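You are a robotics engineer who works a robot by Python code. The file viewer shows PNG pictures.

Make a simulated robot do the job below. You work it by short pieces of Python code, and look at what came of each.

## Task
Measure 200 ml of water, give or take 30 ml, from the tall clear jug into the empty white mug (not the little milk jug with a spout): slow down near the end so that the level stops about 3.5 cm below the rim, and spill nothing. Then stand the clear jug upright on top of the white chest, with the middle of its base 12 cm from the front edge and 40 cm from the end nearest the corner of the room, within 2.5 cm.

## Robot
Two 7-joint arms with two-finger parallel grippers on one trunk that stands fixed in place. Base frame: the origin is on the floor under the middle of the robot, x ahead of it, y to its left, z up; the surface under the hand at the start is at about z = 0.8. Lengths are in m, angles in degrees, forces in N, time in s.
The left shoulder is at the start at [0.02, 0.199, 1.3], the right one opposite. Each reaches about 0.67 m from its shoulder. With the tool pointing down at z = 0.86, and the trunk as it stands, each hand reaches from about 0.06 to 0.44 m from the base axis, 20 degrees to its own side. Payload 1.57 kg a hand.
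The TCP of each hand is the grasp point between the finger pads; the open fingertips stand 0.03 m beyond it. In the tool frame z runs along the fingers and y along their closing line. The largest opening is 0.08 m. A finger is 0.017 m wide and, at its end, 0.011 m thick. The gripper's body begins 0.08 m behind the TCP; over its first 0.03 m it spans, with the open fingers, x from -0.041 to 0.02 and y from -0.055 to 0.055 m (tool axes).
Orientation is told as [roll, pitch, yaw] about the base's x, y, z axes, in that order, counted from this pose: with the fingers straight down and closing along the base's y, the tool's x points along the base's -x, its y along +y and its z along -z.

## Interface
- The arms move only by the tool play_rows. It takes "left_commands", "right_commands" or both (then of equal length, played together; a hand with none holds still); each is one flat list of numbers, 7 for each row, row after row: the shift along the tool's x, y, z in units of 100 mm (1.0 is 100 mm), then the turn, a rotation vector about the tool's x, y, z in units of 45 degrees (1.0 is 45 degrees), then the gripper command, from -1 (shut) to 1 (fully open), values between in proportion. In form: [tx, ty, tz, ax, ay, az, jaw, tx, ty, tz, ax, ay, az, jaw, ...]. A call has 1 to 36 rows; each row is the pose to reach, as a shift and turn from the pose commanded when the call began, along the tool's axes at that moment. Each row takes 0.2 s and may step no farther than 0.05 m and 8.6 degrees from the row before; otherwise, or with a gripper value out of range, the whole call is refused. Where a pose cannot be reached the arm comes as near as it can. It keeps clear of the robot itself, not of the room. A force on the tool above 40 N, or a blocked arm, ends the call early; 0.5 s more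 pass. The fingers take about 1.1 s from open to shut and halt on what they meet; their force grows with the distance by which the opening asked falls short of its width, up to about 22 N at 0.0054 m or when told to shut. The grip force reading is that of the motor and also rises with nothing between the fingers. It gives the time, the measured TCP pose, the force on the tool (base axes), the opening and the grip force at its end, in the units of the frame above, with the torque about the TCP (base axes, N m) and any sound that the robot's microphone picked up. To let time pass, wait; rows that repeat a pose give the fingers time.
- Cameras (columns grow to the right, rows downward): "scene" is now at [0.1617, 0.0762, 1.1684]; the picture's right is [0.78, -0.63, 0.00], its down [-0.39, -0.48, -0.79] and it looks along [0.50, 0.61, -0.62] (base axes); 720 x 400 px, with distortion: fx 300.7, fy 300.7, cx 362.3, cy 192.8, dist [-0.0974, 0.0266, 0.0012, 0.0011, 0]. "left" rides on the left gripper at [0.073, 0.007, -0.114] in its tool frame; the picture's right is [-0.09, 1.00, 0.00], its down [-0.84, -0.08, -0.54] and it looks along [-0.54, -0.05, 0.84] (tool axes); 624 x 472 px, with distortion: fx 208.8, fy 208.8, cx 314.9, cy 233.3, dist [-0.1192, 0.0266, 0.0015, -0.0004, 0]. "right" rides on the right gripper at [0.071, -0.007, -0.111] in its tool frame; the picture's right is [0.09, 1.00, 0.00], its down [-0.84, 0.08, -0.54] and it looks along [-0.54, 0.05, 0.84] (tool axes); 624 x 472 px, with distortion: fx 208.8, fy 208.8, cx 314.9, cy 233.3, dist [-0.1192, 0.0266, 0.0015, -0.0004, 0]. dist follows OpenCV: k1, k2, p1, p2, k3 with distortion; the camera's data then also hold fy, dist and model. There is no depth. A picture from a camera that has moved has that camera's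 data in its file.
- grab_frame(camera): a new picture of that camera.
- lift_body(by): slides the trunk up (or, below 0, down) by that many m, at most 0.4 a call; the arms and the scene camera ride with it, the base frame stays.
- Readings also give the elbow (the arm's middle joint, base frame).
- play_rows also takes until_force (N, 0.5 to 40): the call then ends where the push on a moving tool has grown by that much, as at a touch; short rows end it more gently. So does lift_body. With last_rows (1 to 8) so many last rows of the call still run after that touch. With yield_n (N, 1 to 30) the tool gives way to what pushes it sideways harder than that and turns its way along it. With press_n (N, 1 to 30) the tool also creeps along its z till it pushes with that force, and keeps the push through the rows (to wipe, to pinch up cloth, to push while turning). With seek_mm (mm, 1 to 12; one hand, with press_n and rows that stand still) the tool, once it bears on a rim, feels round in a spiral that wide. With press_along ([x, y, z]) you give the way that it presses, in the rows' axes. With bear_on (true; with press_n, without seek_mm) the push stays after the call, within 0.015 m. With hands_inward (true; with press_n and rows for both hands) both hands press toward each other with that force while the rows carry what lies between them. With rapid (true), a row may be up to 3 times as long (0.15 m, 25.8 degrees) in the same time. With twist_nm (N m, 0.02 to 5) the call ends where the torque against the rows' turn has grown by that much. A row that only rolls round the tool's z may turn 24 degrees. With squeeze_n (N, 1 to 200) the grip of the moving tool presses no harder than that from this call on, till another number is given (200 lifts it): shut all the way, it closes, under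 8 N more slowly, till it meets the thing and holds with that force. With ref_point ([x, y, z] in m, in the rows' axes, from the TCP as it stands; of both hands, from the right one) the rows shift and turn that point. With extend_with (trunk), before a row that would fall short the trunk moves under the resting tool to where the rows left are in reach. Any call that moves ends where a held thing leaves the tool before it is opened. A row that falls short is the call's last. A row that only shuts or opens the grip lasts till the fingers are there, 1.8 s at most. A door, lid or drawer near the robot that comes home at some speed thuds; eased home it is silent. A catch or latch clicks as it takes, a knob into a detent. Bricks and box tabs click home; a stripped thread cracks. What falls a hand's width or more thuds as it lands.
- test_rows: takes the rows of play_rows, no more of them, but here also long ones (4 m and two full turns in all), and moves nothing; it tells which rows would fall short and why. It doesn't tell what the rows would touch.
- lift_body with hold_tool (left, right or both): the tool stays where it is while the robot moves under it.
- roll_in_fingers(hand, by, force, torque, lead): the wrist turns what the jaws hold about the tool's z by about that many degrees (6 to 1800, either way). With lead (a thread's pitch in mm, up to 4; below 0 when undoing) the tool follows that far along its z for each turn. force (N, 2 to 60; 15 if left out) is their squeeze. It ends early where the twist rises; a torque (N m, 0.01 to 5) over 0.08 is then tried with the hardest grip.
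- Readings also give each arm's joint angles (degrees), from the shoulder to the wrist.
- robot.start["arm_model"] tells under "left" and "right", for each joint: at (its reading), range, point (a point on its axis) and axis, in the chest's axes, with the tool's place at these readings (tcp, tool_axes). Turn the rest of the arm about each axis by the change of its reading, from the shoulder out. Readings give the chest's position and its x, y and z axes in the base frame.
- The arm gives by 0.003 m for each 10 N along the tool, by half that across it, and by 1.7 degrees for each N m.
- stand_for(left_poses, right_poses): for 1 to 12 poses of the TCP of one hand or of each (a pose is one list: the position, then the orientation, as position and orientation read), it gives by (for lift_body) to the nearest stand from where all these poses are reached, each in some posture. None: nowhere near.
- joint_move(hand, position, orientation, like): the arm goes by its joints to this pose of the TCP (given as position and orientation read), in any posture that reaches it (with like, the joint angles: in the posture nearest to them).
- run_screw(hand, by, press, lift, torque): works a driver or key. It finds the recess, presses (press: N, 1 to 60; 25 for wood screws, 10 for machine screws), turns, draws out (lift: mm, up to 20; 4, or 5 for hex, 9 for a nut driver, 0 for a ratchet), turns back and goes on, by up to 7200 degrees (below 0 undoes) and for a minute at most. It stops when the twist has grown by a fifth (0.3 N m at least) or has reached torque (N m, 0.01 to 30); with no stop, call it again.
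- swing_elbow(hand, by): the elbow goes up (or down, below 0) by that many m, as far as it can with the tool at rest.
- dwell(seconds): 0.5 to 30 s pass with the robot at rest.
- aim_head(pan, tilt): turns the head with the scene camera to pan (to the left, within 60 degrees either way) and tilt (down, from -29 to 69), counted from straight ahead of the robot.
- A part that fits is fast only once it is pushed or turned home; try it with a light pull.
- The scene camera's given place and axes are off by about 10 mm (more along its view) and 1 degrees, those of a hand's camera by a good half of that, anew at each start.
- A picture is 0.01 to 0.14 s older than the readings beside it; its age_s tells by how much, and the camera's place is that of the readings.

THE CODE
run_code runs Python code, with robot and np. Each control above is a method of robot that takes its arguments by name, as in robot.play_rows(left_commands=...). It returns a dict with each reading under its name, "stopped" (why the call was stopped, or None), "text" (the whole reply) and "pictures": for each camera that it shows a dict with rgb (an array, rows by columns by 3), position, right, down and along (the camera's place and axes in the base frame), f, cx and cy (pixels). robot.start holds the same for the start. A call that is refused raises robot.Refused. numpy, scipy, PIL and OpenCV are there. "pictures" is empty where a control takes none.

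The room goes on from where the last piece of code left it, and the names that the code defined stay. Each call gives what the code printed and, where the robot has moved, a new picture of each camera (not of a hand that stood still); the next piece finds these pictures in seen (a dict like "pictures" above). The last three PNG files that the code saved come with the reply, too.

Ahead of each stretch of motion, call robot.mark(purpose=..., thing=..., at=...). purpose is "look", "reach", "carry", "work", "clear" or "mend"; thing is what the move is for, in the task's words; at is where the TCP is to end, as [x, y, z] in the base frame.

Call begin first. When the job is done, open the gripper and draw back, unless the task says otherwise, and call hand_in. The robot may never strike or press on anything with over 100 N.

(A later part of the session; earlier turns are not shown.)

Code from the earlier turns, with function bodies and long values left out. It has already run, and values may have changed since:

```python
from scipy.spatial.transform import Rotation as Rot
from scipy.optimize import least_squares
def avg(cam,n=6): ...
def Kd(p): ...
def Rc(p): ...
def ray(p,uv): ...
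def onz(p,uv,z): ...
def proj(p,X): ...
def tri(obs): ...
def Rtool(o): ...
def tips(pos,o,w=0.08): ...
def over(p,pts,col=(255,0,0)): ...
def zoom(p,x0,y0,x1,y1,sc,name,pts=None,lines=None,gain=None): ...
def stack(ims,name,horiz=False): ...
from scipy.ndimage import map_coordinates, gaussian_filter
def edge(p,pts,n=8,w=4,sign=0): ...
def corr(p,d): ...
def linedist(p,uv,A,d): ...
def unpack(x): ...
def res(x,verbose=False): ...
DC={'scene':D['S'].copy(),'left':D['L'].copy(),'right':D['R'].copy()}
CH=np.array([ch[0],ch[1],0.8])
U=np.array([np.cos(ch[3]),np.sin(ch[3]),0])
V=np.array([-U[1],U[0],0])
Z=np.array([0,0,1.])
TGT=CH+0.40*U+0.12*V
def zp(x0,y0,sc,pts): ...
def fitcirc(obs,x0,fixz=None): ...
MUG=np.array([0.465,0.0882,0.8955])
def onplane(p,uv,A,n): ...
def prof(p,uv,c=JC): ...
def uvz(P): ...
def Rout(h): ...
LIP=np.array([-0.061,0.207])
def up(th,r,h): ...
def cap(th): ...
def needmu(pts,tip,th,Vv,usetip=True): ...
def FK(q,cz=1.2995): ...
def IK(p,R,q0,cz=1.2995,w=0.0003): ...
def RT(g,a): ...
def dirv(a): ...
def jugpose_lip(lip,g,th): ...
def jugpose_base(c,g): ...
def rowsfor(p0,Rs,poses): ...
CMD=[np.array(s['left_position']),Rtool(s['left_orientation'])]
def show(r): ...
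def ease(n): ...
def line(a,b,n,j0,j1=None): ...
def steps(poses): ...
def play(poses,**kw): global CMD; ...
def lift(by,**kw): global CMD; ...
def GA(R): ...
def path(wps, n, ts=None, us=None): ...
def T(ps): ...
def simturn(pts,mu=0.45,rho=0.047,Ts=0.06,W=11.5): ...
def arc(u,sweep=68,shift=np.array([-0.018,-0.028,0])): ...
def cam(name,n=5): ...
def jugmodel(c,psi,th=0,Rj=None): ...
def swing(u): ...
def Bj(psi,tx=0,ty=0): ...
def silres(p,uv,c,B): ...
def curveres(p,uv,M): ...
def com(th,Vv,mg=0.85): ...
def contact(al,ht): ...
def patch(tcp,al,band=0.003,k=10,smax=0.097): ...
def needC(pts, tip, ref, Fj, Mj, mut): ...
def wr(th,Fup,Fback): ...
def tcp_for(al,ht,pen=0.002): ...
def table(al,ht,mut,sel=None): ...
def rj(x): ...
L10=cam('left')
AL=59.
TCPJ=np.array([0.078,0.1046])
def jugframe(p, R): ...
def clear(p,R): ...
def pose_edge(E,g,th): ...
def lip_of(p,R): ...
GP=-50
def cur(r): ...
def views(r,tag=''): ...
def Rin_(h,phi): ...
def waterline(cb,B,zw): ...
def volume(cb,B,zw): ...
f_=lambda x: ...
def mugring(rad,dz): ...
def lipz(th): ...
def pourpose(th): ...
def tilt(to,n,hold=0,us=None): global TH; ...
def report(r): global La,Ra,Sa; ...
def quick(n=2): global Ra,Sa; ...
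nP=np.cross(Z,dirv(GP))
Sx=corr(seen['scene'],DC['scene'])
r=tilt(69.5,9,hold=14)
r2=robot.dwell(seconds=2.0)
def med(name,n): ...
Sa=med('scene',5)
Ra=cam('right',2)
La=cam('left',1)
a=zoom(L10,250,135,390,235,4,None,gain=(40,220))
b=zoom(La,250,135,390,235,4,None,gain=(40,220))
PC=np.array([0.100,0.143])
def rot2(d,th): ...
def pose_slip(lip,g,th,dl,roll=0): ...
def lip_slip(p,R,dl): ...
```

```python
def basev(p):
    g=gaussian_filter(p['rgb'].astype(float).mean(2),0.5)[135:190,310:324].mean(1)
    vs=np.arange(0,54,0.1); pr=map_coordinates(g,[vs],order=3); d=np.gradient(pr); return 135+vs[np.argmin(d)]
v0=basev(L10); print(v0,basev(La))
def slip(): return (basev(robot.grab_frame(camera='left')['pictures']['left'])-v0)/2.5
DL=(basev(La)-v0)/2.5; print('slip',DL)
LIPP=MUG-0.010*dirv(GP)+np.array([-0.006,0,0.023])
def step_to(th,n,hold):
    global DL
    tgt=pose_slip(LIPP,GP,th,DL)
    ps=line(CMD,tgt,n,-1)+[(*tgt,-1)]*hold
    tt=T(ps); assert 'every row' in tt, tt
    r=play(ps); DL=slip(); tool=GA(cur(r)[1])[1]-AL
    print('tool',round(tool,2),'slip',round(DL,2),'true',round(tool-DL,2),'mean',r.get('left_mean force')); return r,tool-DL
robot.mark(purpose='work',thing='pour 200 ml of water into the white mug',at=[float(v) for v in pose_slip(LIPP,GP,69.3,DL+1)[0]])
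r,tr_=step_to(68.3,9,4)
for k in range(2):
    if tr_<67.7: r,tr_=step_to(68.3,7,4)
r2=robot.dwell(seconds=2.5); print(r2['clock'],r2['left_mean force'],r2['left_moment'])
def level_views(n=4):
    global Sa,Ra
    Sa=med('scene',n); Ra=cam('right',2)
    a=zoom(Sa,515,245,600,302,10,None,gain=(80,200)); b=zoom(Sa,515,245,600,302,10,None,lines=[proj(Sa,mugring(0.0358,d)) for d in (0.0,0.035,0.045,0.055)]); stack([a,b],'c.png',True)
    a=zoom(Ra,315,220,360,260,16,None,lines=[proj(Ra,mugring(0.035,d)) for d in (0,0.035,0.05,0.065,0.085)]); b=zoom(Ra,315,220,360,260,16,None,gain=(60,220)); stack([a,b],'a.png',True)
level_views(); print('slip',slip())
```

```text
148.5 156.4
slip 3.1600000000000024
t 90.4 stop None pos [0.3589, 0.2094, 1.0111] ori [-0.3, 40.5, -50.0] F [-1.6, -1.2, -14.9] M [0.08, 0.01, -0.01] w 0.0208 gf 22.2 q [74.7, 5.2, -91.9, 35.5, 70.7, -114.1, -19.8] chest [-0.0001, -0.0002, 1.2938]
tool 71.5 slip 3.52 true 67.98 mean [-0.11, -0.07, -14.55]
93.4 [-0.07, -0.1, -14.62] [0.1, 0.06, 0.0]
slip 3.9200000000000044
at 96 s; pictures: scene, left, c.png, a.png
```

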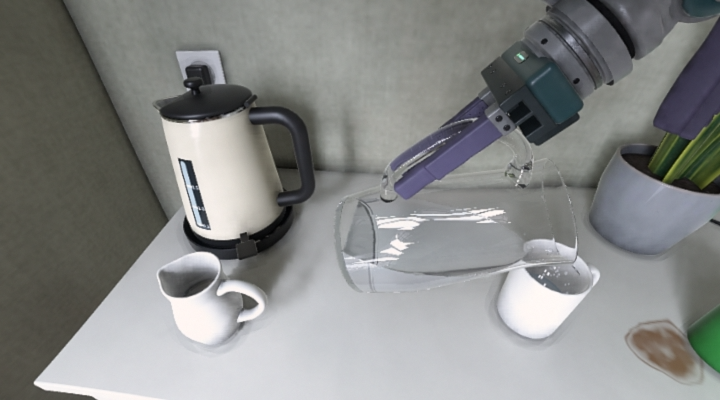

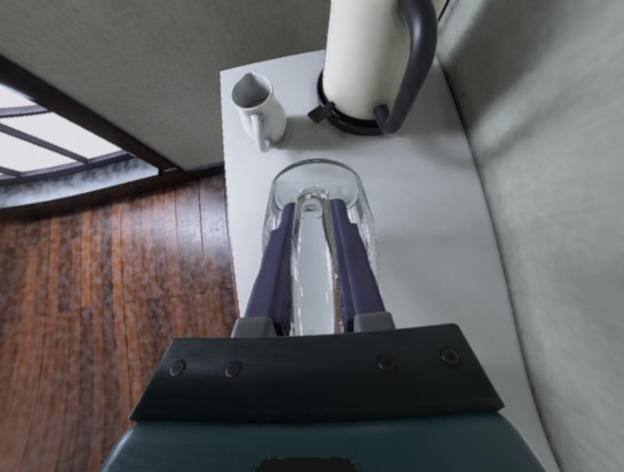

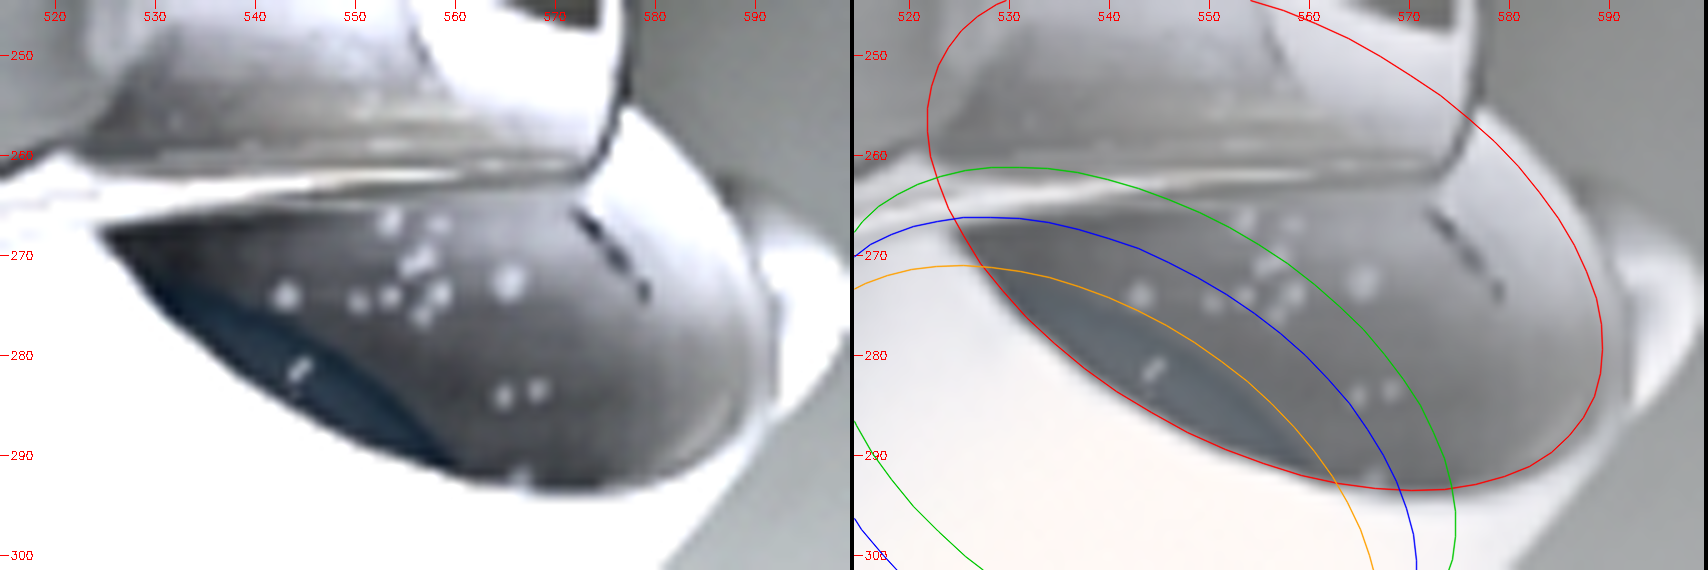

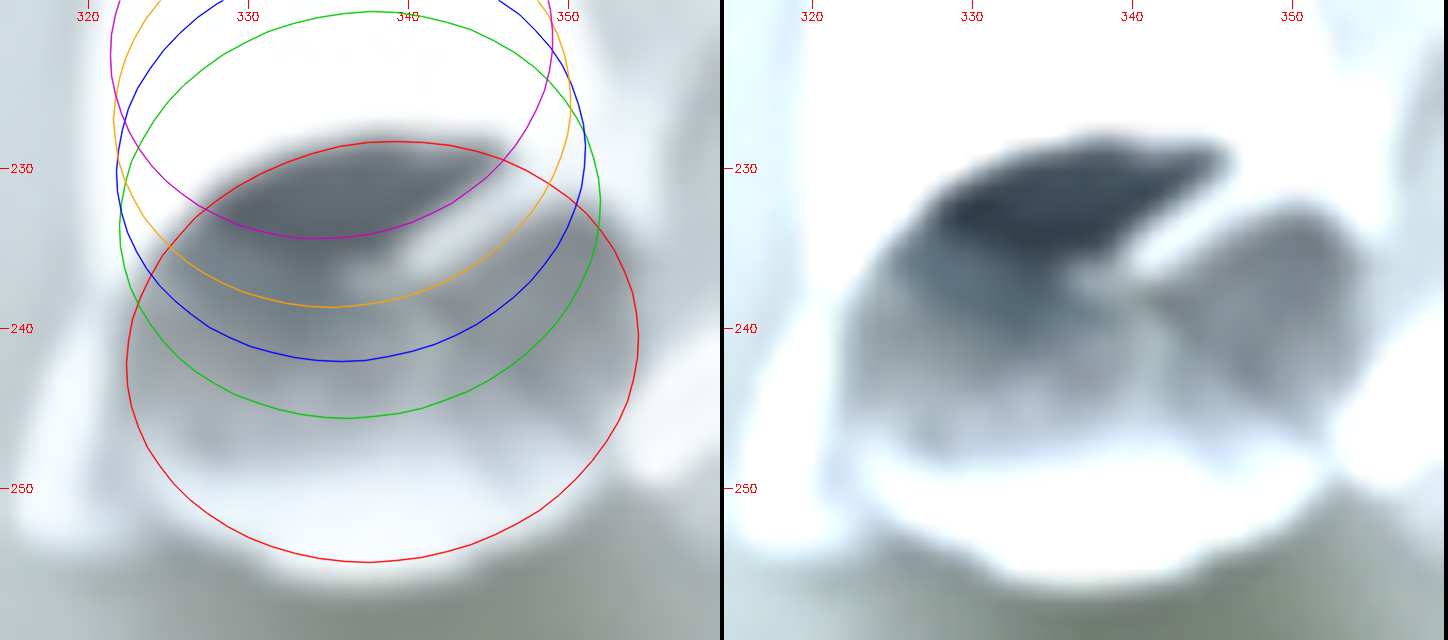

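```python
ROLL=3
def step_to(th,n,hold):
    global DL
    tgt=pose_slip(LIPP,GP,th,DL,ROLL)
    ps=line(CMD,tgt,n,-1)+[(*tgt,-1)]*hold
    tt=T(ps); assert 'every row' in tt, tt
    r=play(ps); DL=slip(); Rm=cur(r)[1]
    tool=np.degrees(np.arccos(jugframe(*cur(r))[1][2,2]))
    print('tool',round(tool,2),'slip',round(DL,2),'true',round(tool-DL,2),'mean',r.get('left_mean force')); return r,tool-DL
DL=3.92
r,tr_=step_to(69.4,10,8)
r2=robot.dwell(seconds=2.5); print(r2['clock'],r2['left_mean force'],r2['left_moment'])
level_views(); DL=slip(); print('slip',DL)
```

```text
t 103.1 stop None pos [0.3558, 0.2046, 1.015] ori [4.0, 42.3, -47.4] F [-0.4, 0.3, -14.4] M [0.04, 0.1, 0.0] w 0.0211 gf 21.4 q [74.7, 5.1, -92.7, 39.1, 69.9, -115.9, -15.1] chest [-0.0001, -0.0002, 1.2938]
tool 73.39 slip 4.0 true 69.39 mean [0.0, -0.02, -14.41]
106.1 [-0.02, -0.11, -14.32] [0.04, 0.05, 0.0]
slip 4.039999999999997
at 109 s; pictures: scene, left, c.png, a.png
```

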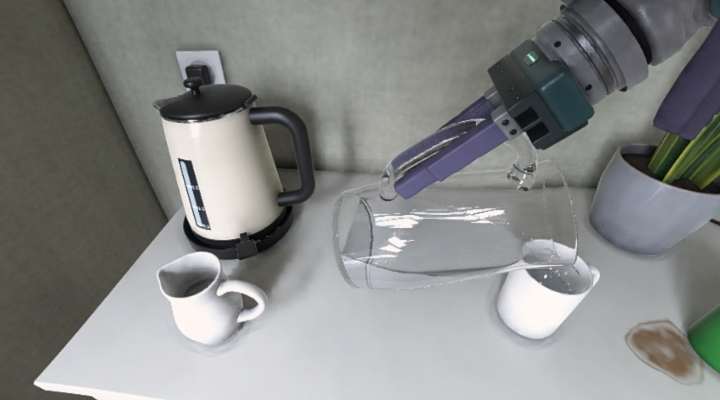

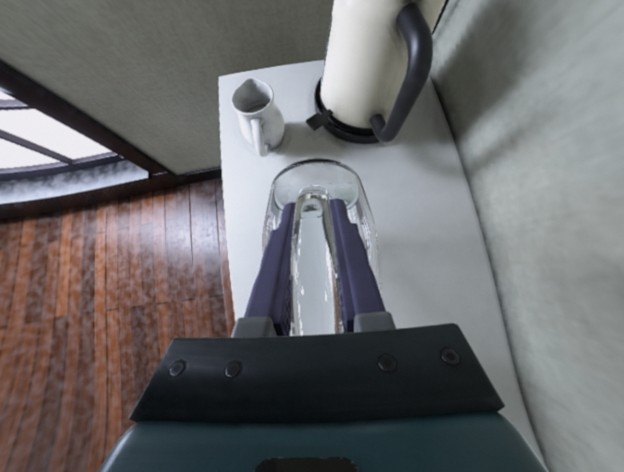

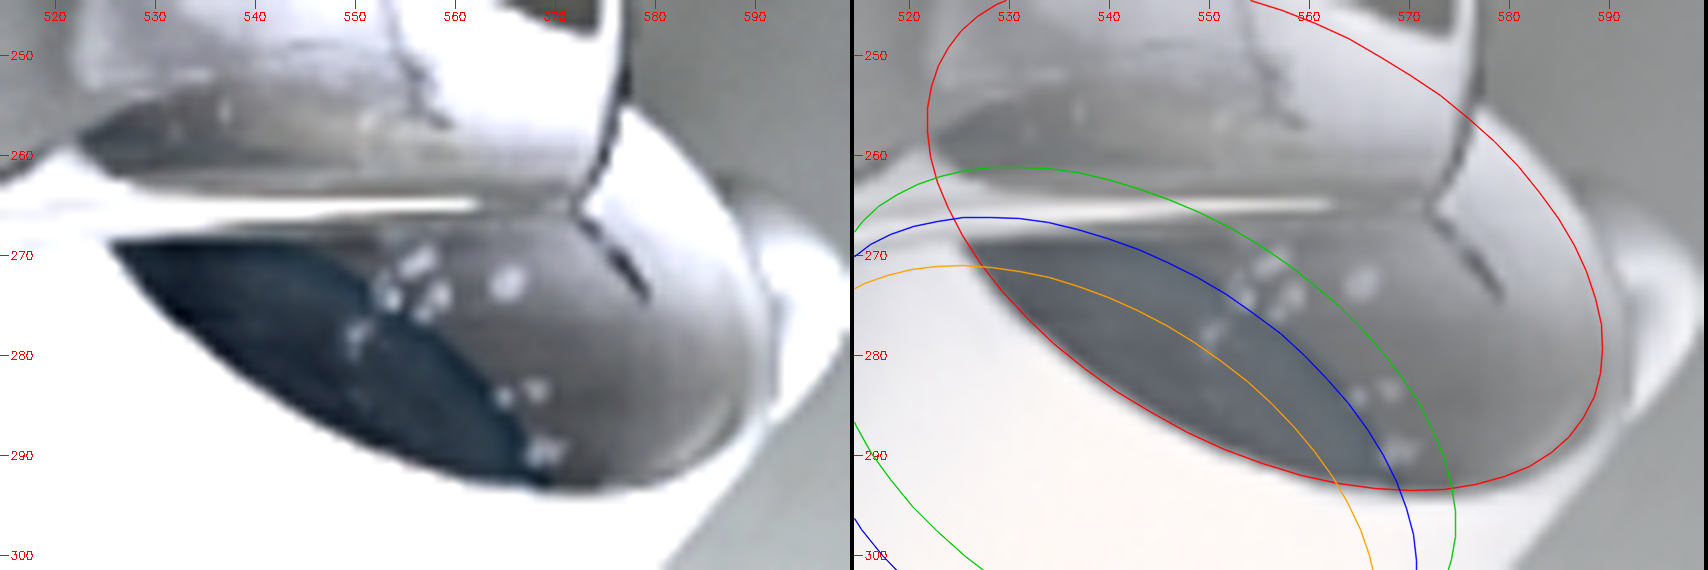

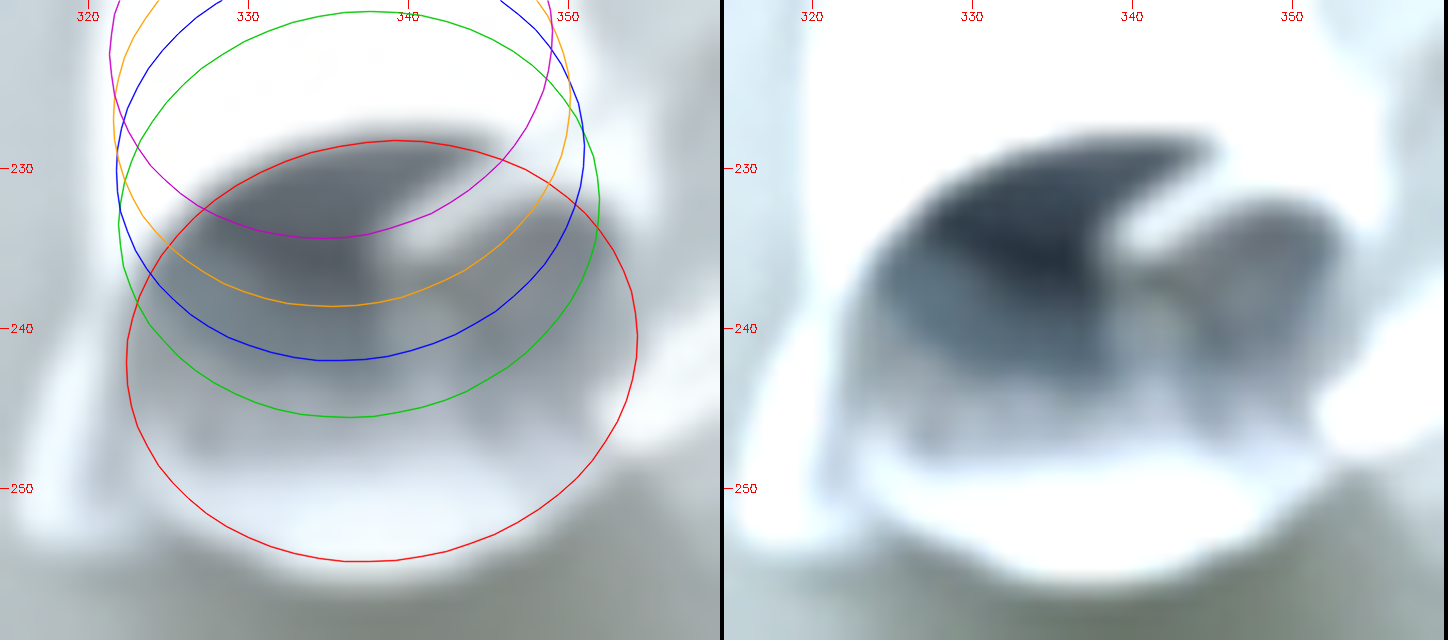

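```python
def level(p,rad=0.0358,vmin=269.5,lo_=0.02,hi_=0.06):
    im=gaussian_filter(p['rgb'].astype(float),(0.5,0.5,0)); f=im[...,0]-0.6*im[...,2]
    ds=np.arange(lo_,hi_,0.0005); sc=[]; an=np.radians(np.arange(-50,40,2.))
    ring=lambda d: proj(p,MUG+np.c_[rad*np.cos(an),rad*np.sin(an),np.full(len(an),-d)])
    for d in ds:
        u1,u2=ring(d-0.002),ring(d+0.002); ok=(u1[:,1]>vmin)&(u2[:,1]<289)
        sc.append(np.median(map_coordinates(f,u1[ok].T[::-1],order=1)-map_coordinates(f,u2[ok].T[::-1],order=1)) if ok.sum()>4 else 0)
    return round(float(ds[np.argmax(sc)]),4),round(max(sc),1)
print('now',level(Sa))
ROLL=3; GP0=GP
tgt=pose_slip(LIPP,GP,70.7,DL,ROLL); tt=T(line(CMD,tgt,8,-1)); print(tt)
if 'every row' in tt:
    r,tr_=step_to(70.7,10,4)
    for k in range(5):
        lv=level(cam('scene',1)); print(lv)
        if lv[0]<=0.035: break
        r2=robot.dwell(seconds=0.6); print(r2['clock'],r2['left_mean force'])
    Sa=cam('scene',1)
    a=zoom(Sa,515,245,600,302,10,None,gain=(80,200)); b=zoom(Sa,515,245,600,302,10,None,lines=[proj(Sa,mugring(0.0358,d)) for d in (0.0,0.035,0.045,0.025)]); stack([a,b],'c.png',True); print(level(Sa))
```

```text
now (0.0435, np.float64(12.5))
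every row is in reach
t 115.2 stop None pos [0.3561, 0.2039, 1.0164] ori [3.8, 43.9, -47.4] F [0.2, 0.4, -13.7] M [0.01, 0.07, 0.0] w 0.0211 gf 21.9 q [75.2, 1.5, -94.9, 32.6, 70.5, -115.8, -18.2] chest [-0.0001, -0.0001, 1.2938]
tool 74.98 slip 4.04 true 70.94 mean [0.37, 0.01, -13.87]
(0.035, np.float64(14.3))
(0.034, np.float64(14.5))
at 116 s; pictures: scene, c.png
```

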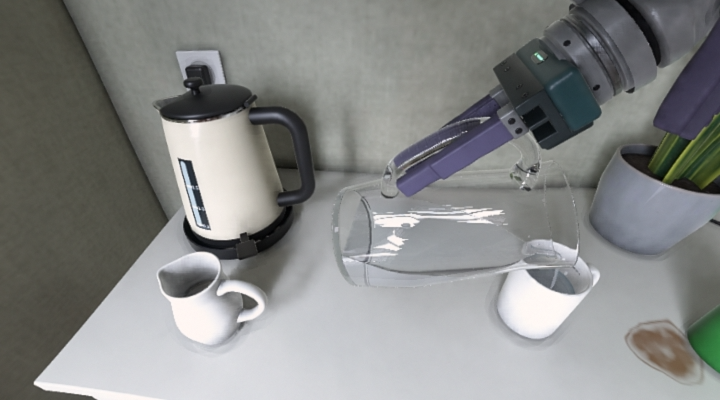

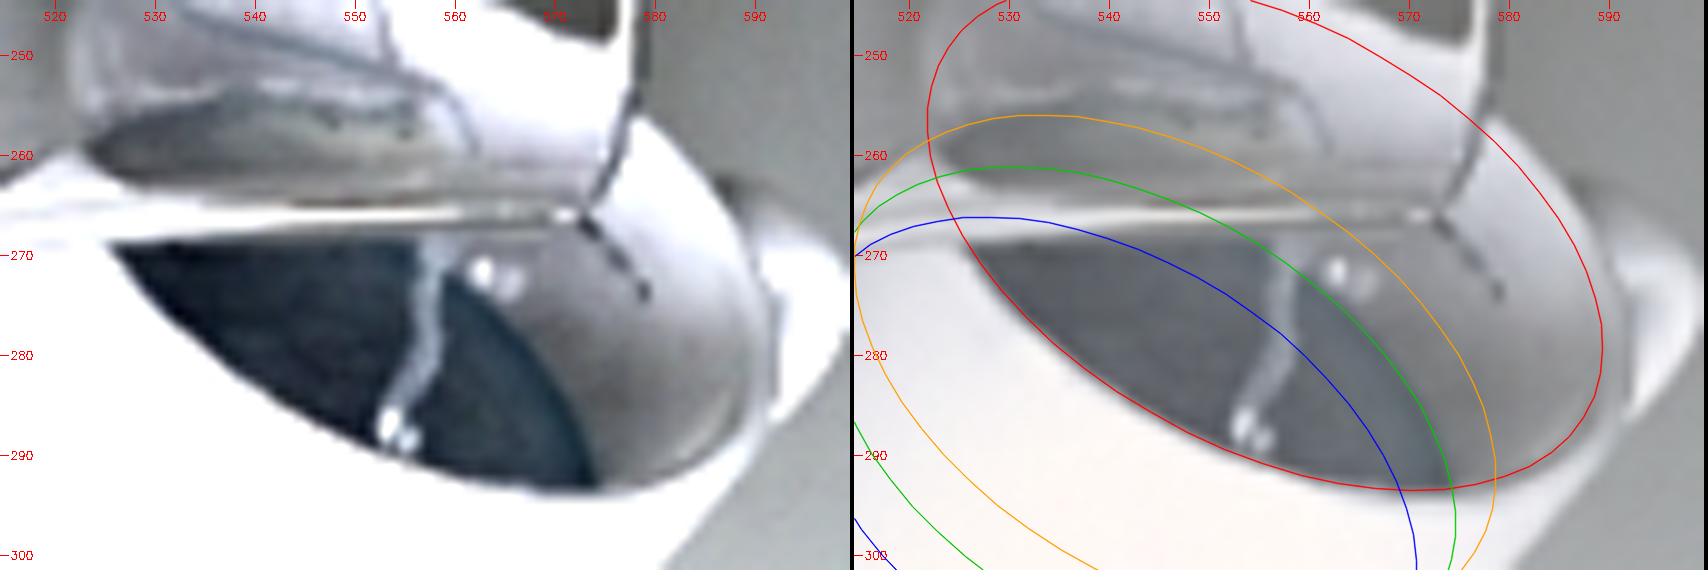

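```python
us=np.sin(np.pi/2*np.arange(1,11)/10)
ps=[(*pose_slip(LIPP+Z*0.022*u**1.5,GP,70.7-14.7*u,DL,ROLL*(1-u)),-1) for u in us]
ps+=[ps[-1]]*3
r=play(ps); print(r.get('left_mean force'))
Sa=cam('scene',4); Ra=cam('right',4); print(level(Sa,vmin=262),'slip',slip())
a=zoom(Sa,510,230,600,302,9,None,gain=(80,220)); b=zoom(Sa,510,230,600,302,9,None,lines=[proj(Sa,mugring(0.0358,d)) for d in (0.0,0.035,0.0425,0.0275)]); stack([a,b],'c.png',True)
a=zoom(Ra,315,220,360,260,16,None,lines=[proj(Ra,mugring(0.035,d)) for d in (0,0.035,0.0425,0.0275)]); b=zoom(Ra,315,220,360,260,16,None,gain=(60,220)); _=stack([a,b],'a.png',True)
```

```text
t 121.8 stop None pos [0.3479, 0.2221, 1.0004] ori [0.1, 29.2, -50.0] F [-0.4, 0.1, -13.7] M [0.18, 0.19, 0.02] w 0.0211 gf 21.9 q [79.2, 24.5, -98.0, 67.6, 82.5, -103.7, -5.5] chest [-0.0007, -0.0001, 1.2906]
[-0.44, -0.29, -13.54]
(0.0315, np.float64(20.3)) slip 4.039999999999997
at 122 s; pictures: scene, left, c.png, a.png
```

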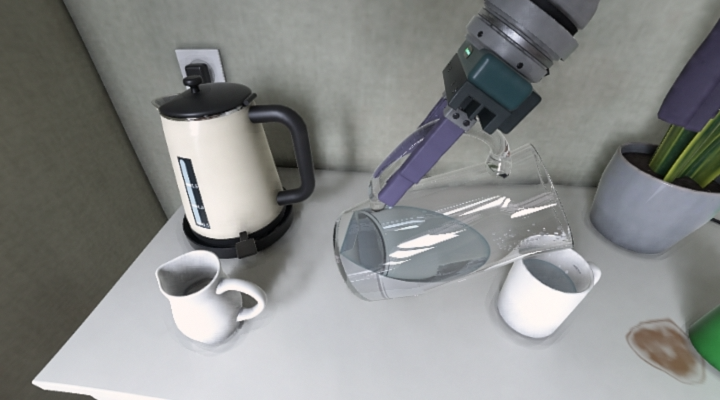

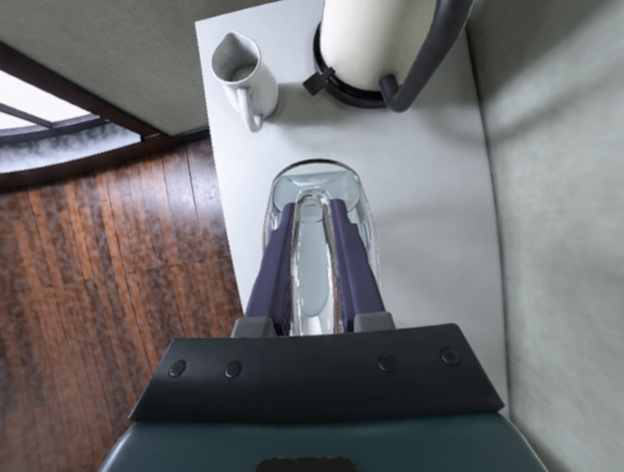

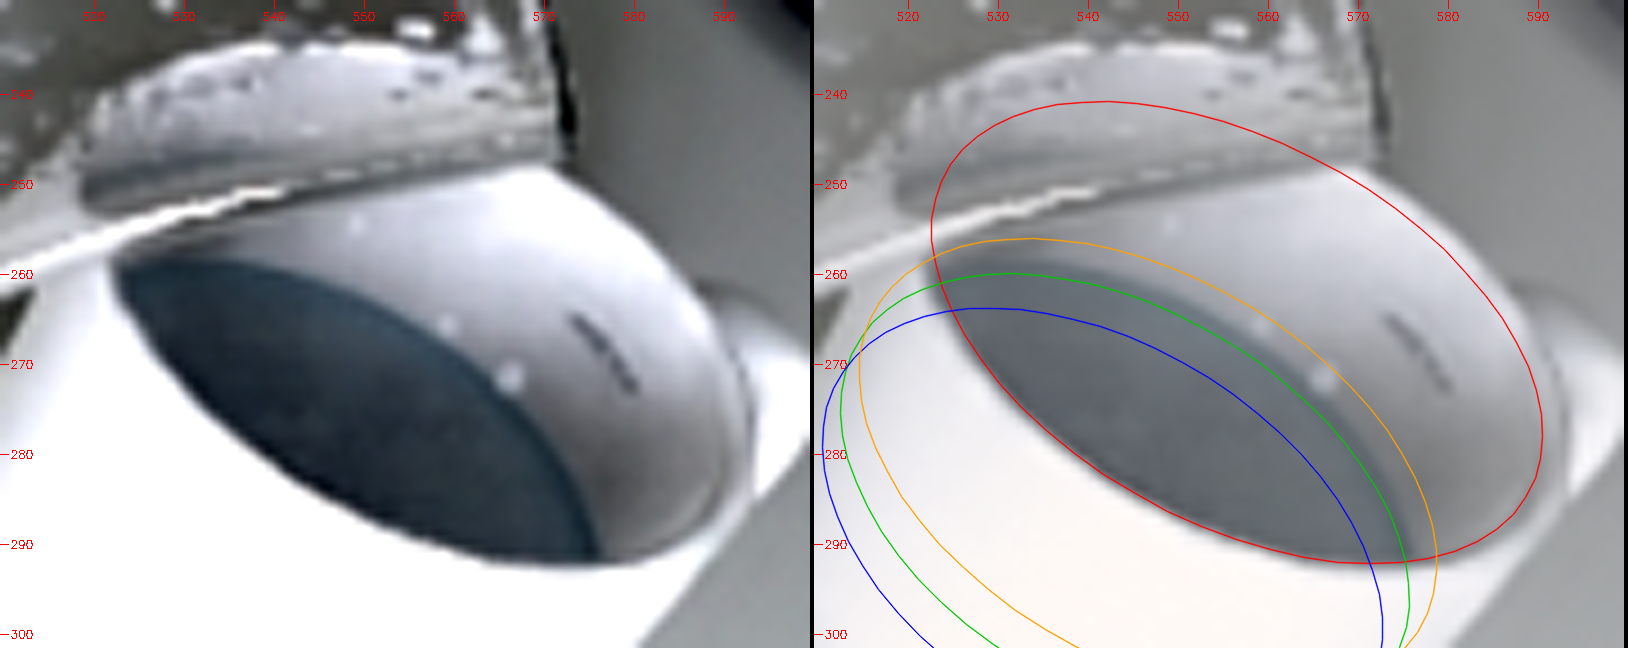

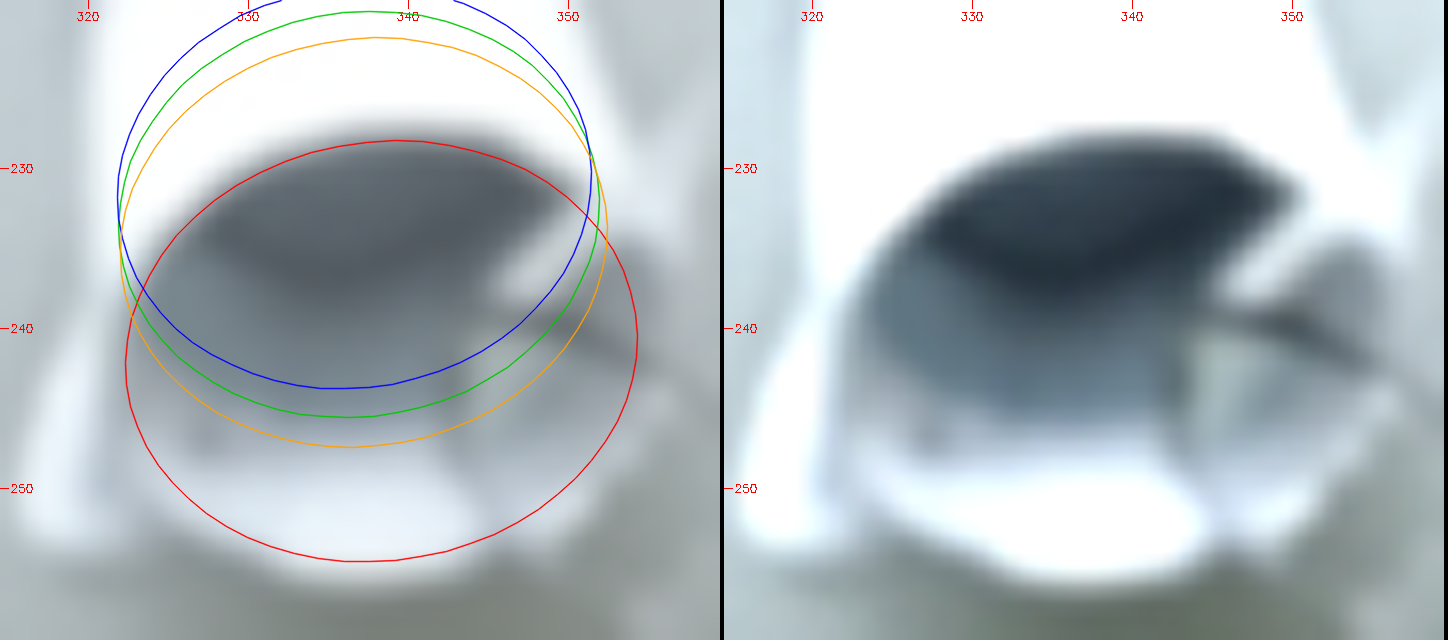

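```python
La=cam('left',3)
ef=edge(La,[(198,40),(205,110),(220,195),(237,280)],4,5); ee=edge(La,[(200,20),(240,8),(275,1.5)],3,4)
Pf=onz(La,ef,0.8); Pe=onz(La,ee,0.8)
print('front v',((Pf-CH)@V).round(4),'u',((Pf-CH)@U).round(2)); print('end u',((Pe-CH)@U).round(4))
GF=-20
pf,Rf=jugpose_base(TGT+0.014*Z,GF)
pm=pose_edge([0.352,0.207,0.832],-38,30)
ps=path([[*CMD[0],*GA(CMD[1]),-1],[*pm,-38,89,-1],[*pf,GF,59,-1]],30)
print(GA(CMD[1]),steps(ps)); cl_=np.array([clear(p,R) for p,R,j in ps]); print(cl_.min(0)); print(cl_[::3,:2].T)
ret=[(pf-0.014*Z,Rf,-1),(pf+0.02*Z-0.02*dirv(GF),Rf,0.5),(pf+0.08*Z-0.035*dirv(GF),Rf,1),(pf+0.14*Z-0.04*dirv(GF),Rf,1)]
print(robot.test_rows(left_commands=rowsfor(*CMD,ps+ret))['text'])
_=zoom(La,150,0,540,340,3,'a.png',pts=np.vstack([ef,ee,proj(La,TGT)]))
```

```text
front v [0.0006 0.0005 0.0009 0.0006 0.0007 0.0007 0.0009 0.0015 0.0012 0.001
 0.001  0.0008] u [0.05 0.09 0.12 0.15 0.18 0.22 0.26 0.29 0.33 0.37 0.4  0.44]
end u [0.0021 0.0018 0.002  0.0018 0.002  0.0017]
(np.float64(-50.0), np.float64(119.04)) (np.float64(0.008404951750682881), np.float64(3.500115361958766))
[0.014  0.0347 0.0836 0.1092 0.0603 0.1483 0.0495]
[[0.0348 0.034  0.0322 0.0308 0.0312 0.0337 0.0309 0.0244 0.0183 0.0147]
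 [0.0347 0.0407 0.0508 0.0626 0.0722 0.0771 0.0758 0.0726 0.0706 0.0695]]
left hand would fall short: row 33, 34 (row 33: joint 4 at its end (1 is at the shoulder); short by 0.032 m and 0.0 degrees; the last pose is in reach with the trunk moved by 0.1 m; with extend_with the robot looks for a place from which the rows are in reach)
at 122 s; pictures: scene, a.png
```

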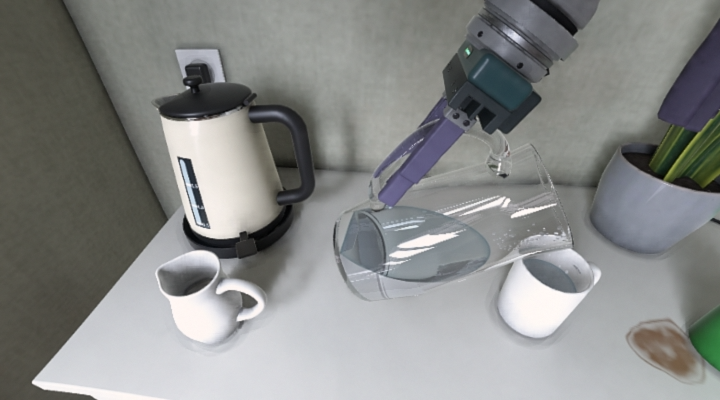

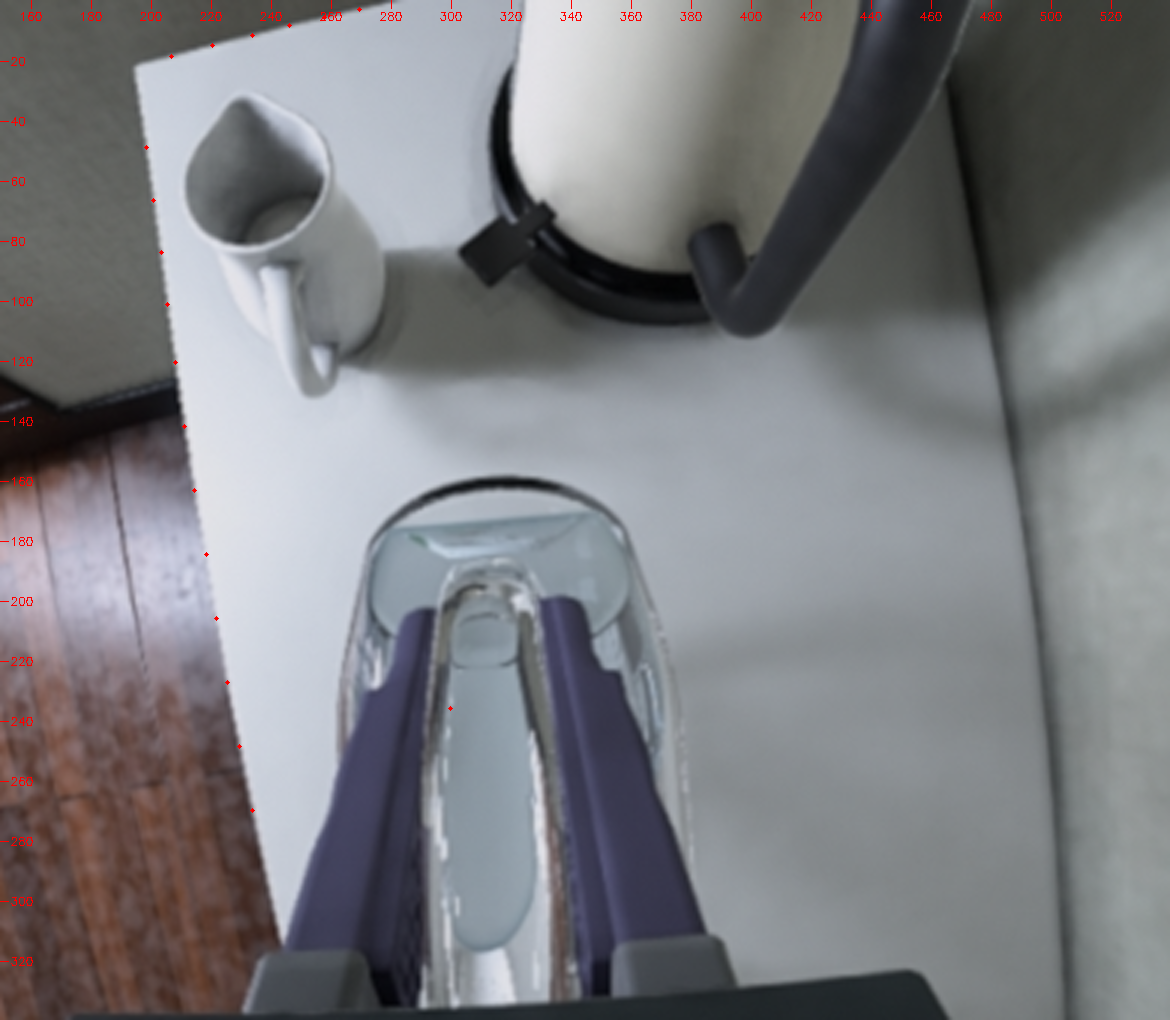

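```python
TGT=CH+0.401*U+0.1205*V
pf,Rf=jugpose_base(TGT+0.014*Z,GF)
ps=path([[*CMD[0],*GA(CMD[1]),-1],[*pm,-38,89,-1],[*pf,GF,59,-1]],30)
robot.mark(purpose='carry',thing='clear jug to its spot on the white chest',at=[float(v) for v in pf-0.014*Z])
r=play(ps+[ps[-1]]*3); print(r.get('left_mean force'),r['left_elbow'])
La,Ra,Sa,m=views(r); print('slip',(basev(La)-v0)/2.5)
a=zoom(L10,230,120,410,345,3,None,gain=(40,220)); b=zoom(La,230,120,410,345,3,None,gain=(40,220)); stack([a,b],'a.png',True)
zoom(Sa,250,60,640,400,3,'b.png',lines=[proj(Sa,k) for k in m])
_=zoom(Ra,300,110,500,290,5,'c.png',lines=[proj(Ra,k) for k in m])
```

```text
t 129.3 stop None pos [0.2604, 0.2158, 0.9184] ori [-0.5, -30.4, -19.8] F [-0.3, 0.0, -12.9] M [0.35, 0.87, 0.0] w 0.0211 gf 22.0 q [48.3, 74.0, -102.1, 130.7, 9.9, -46.0, 70.5] chest [-0.0018, -0.0006, 1.2865]
[0.01, -0.09, -13.66] [0.0836, 0.4223, 1.2217]
slip -1.8799999999999955
at 129 s; pictures: scene, left, a.png, b.png, c.png
```

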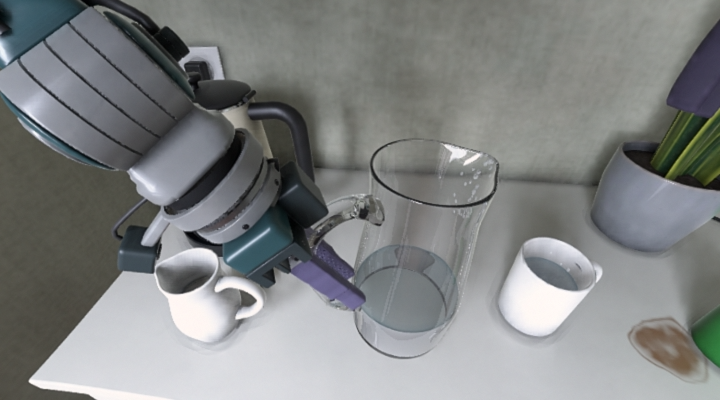

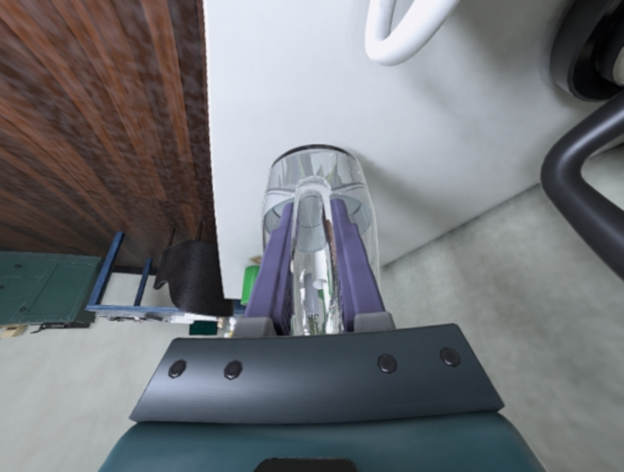

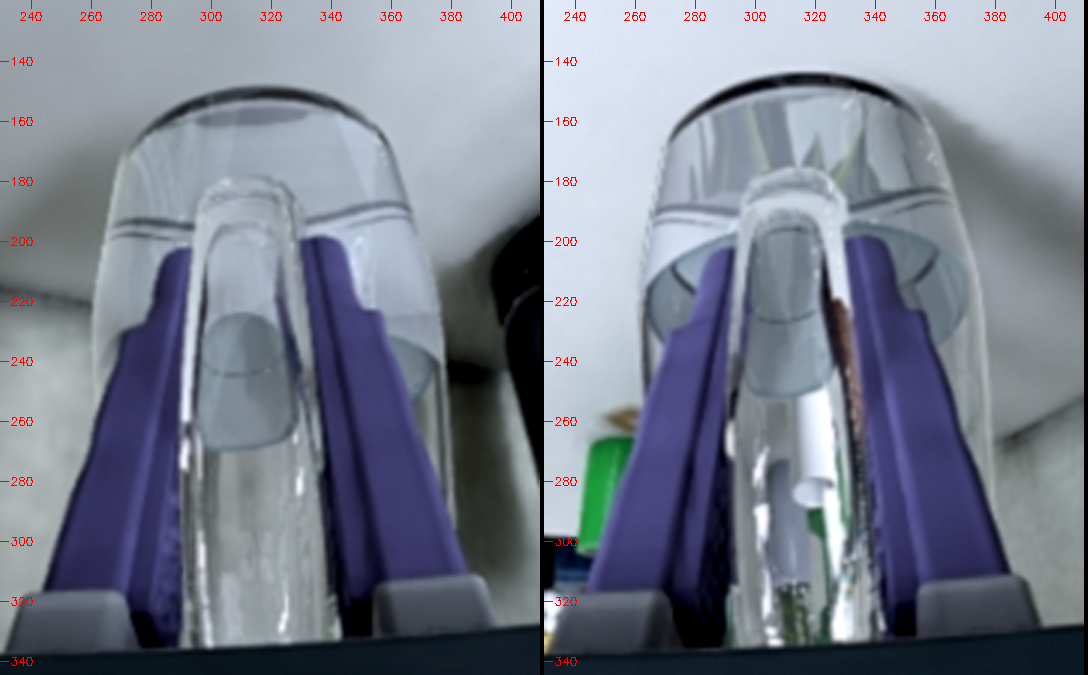

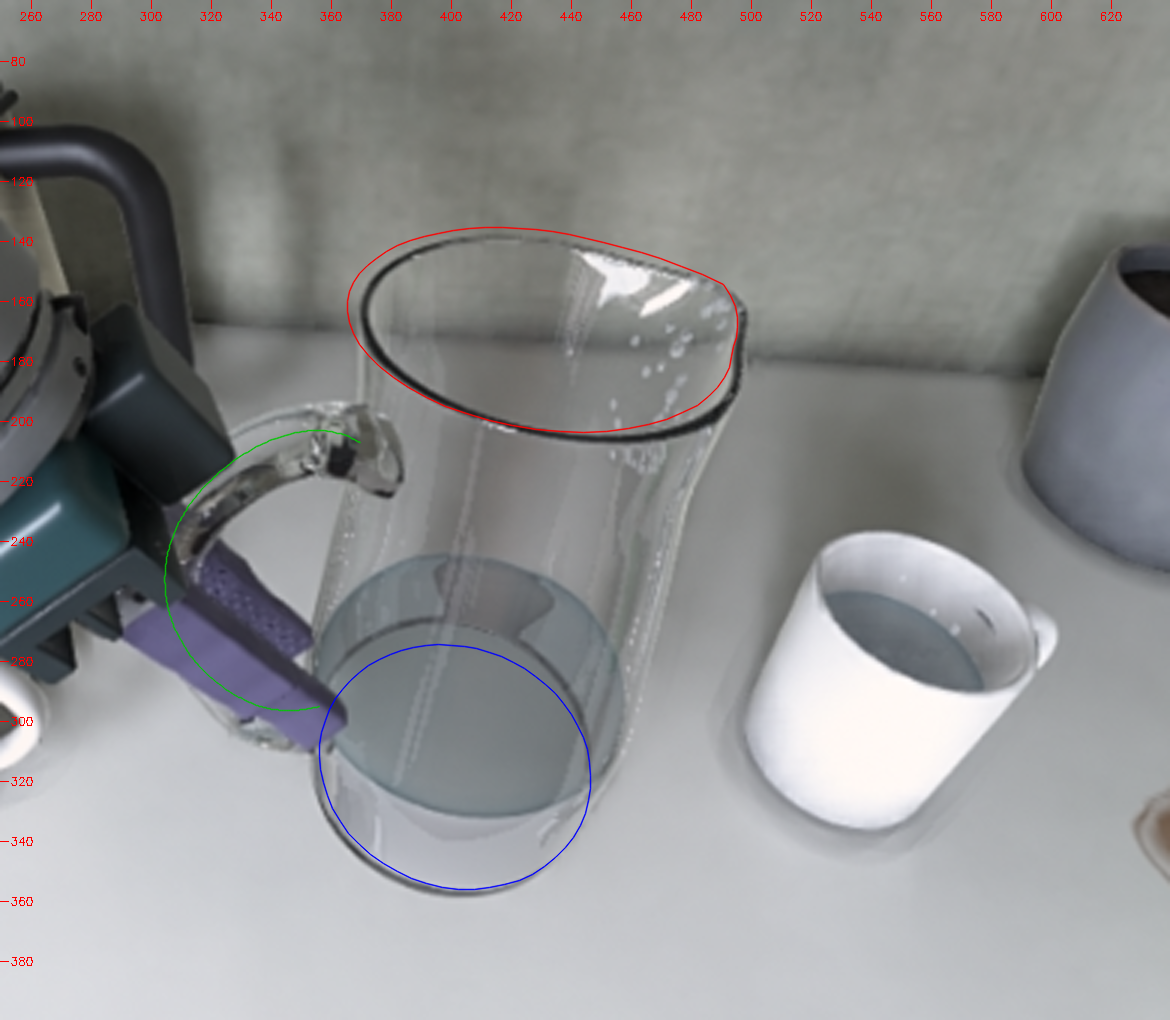

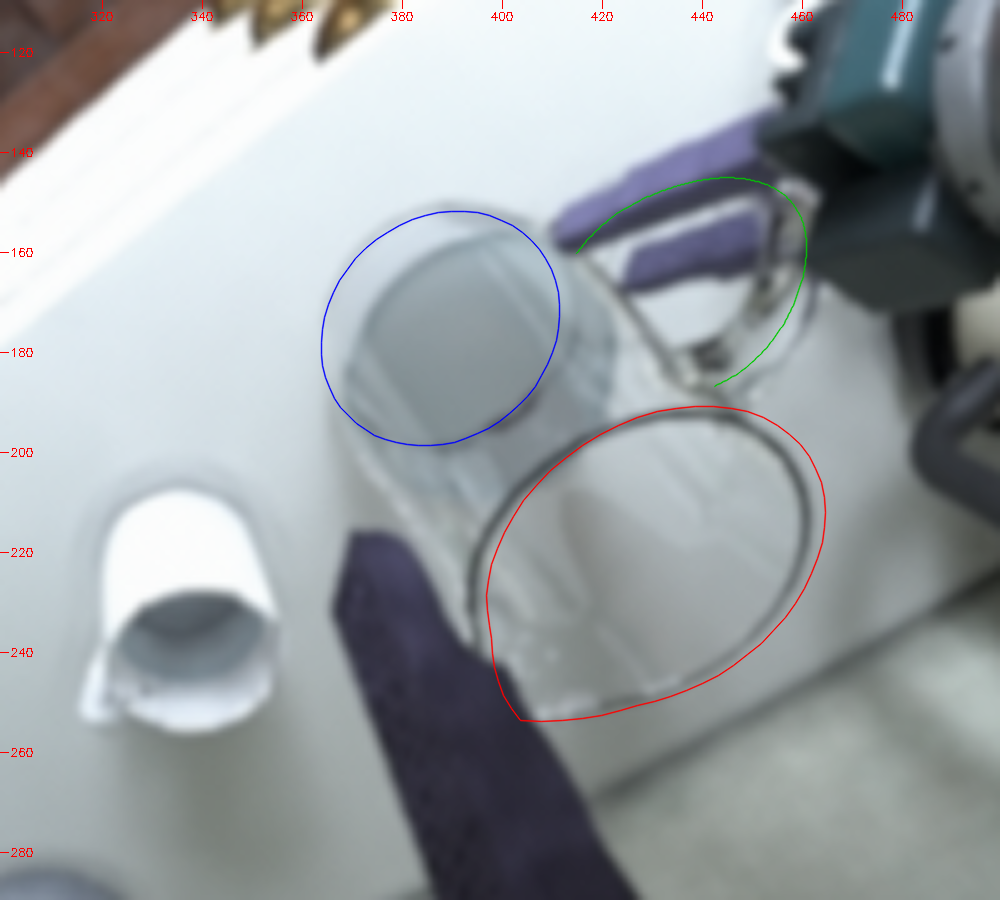

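```python
rimS=zp(250,60,3,[(365,315),(390,268),(450,240),(530,238),(430,395),(520,429),(620,439),(700,422),(738,380)])
baseS=zp(250,60,3,[(316,790),(345,845),(400,882),(465,896),(530,880)])
rimR=zp(300,110,5,[(474,580),(500,505),(570,448),(690,412),(770,437),(805,510),(790,590),(720,668)])
baseL=zp(230,120,3,[(675-544,128),(730-544,90),(810-544,73),(880-544,85),(920-544,110)])
silS=zp(250,60,3,[(350,480),(328,590),(672,570),(645,680)])
def rj(x):
    c=np.array([x[0],x[1],0.8+x[5]]); B=Bj(x[2],x[3],x[4]); m=jugmodel(c,0,Rj=B)
    return np.r_[silres(Sa,silS,c,B)*0.7,curveres(Sa,baseS,m[2]),curveres(Sa,rimS,m[0]),curveres(La,baseL,m[2])*0.7,curveres(Ra,rimR,m[0]),(x[2]-160.2)/1]
sf=least_squares(rj,[0.33,0.19,160,0,-2,0.01],x_scale=[.01,.01,5,1,1,.01]); print(sf.x,np.round(sf.fun,1))
cj=np.array([sf.x[0],sf.x[1],0.8+sf.x[5]]); B=Bj(*sf.x[2:5]); Pt,Rt=cur(r)
print('tcp in jug',(Pt-cj)@B,'alpha rel',np.degrees(np.arcsin(-(Rt[:,2]@B)[2])),uvz(cj))
```

```text
[  0.3294   0.1897 160.2366   0.2294  -2.6581   0.0096] [-0.4 -2.1  0.7 -0.1  0.2  0.7  0.1  0.1  0.6  0.3  0.7  0.7  0.5  0.1
  0.4  0.6  0.3  0.6  0.4  0.5  0.3  0.9  1.3  0.3  1.3  0.5  0.8  0.8
  0.5  0.1  0.5  0. ]
tcp in jug [ 0.0787 -0.0008  0.1053] alpha rel 56.94170074186737 [0.3977 0.1181 0.8096]
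at 129 s; pictures: none, as the robot has not moved
```

```python
Rp_=RT(GF,56.6); pp=TGT-0.0787*dirv(GF+0.2)+0.1053*Z
ps=line(CMD,(pp+0.004*Z,Rp_),5,-1)+[(pp+dz*Z,Rp_,-1) for dz in (0.0025,0.001,-0.0005,-0.002,-0.0035,-0.005)]
robot.mark(purpose='carry',thing='clear jug to its spot on the white chest',at=[float(v) for v in pp])
r=play(ps,until_force=12); print(pp)
Sa=cam('scene',3); m=jugmodel(TGT,160.2)[:3]
_=zoom(Sa,300,120,540,380,4,'b.png',lines=[proj(Sa,k) for k in m])
```

```text
t 132.2 stop stopped in row 11 (left hand): the force on the tool changed by as much as was asked; the commanded pose now lies on the row's line, as far along as the tool got pos [0.2588, 0.2137, 0.9069] ori [-0.2, -33.0, -19.9] F [0.2, 0.7, -7.9] M [0.36, 0.79, 0.0] w 0.0211 gf 22.1 q [43.4, 73.0, -101.7, 127.9, 0.2, -43.7, 76.4] chest [-0.0016, -0.0006, 1.2864]
clock: 132.2
left_position: [0.2588, 0.2137, 0.9069]
left_orientation: [-0.2, -33.0, -19.9]
left_contact_force: [0.2, 0.7, -7.9]
left_moment: [0.36, 0.79, 0.0]
left_width: 0.0211
left_grasp_force: 22.1
left_joint angles: [43.4, 73.0, -101.7, 127.9, 0.2, -43.7, 76.4]
left_elbow: [0.0802, 0.4191, 1.212]
right_position: [0.2942, 0.0235, 1.1482]
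right_orientation: [0.0, 0.0, 0.0]
right_contact_force: [-0.4, -0.3, -0.2]
right_moment: [0.01, -0.01, 0.0]
right_width: 0.08
right_grasp_force: 0.0
right_joint angles: [86.2, 1.5, -68.5, 90.7, 86.2, -111.4, 87.7]
right_elbow: [0.2591, -0.182, 1.2793]
left joints allow a turn about the tool's z of: [270.0, -210.0]
trunk travel left (down, up): [-0.661, 0.579]
chest position: [-0.0016, -0.0006, 1.2864]
chest axes: [[1.0, 0.0, -0.0007], [0.0, 1.0, -0.0004], [0.0007, 0.0004, 1.0]]
head pan, tilt: [50.9, 38.2]
stopped in row 11 (left hand): the force on the tool changed by as much as was asked; the commanded pose now lies on the row's line, as far along as the tool got
[0.2594 0.2157 0.9053]
at 132 s; pictures: scene, left, b.png
```

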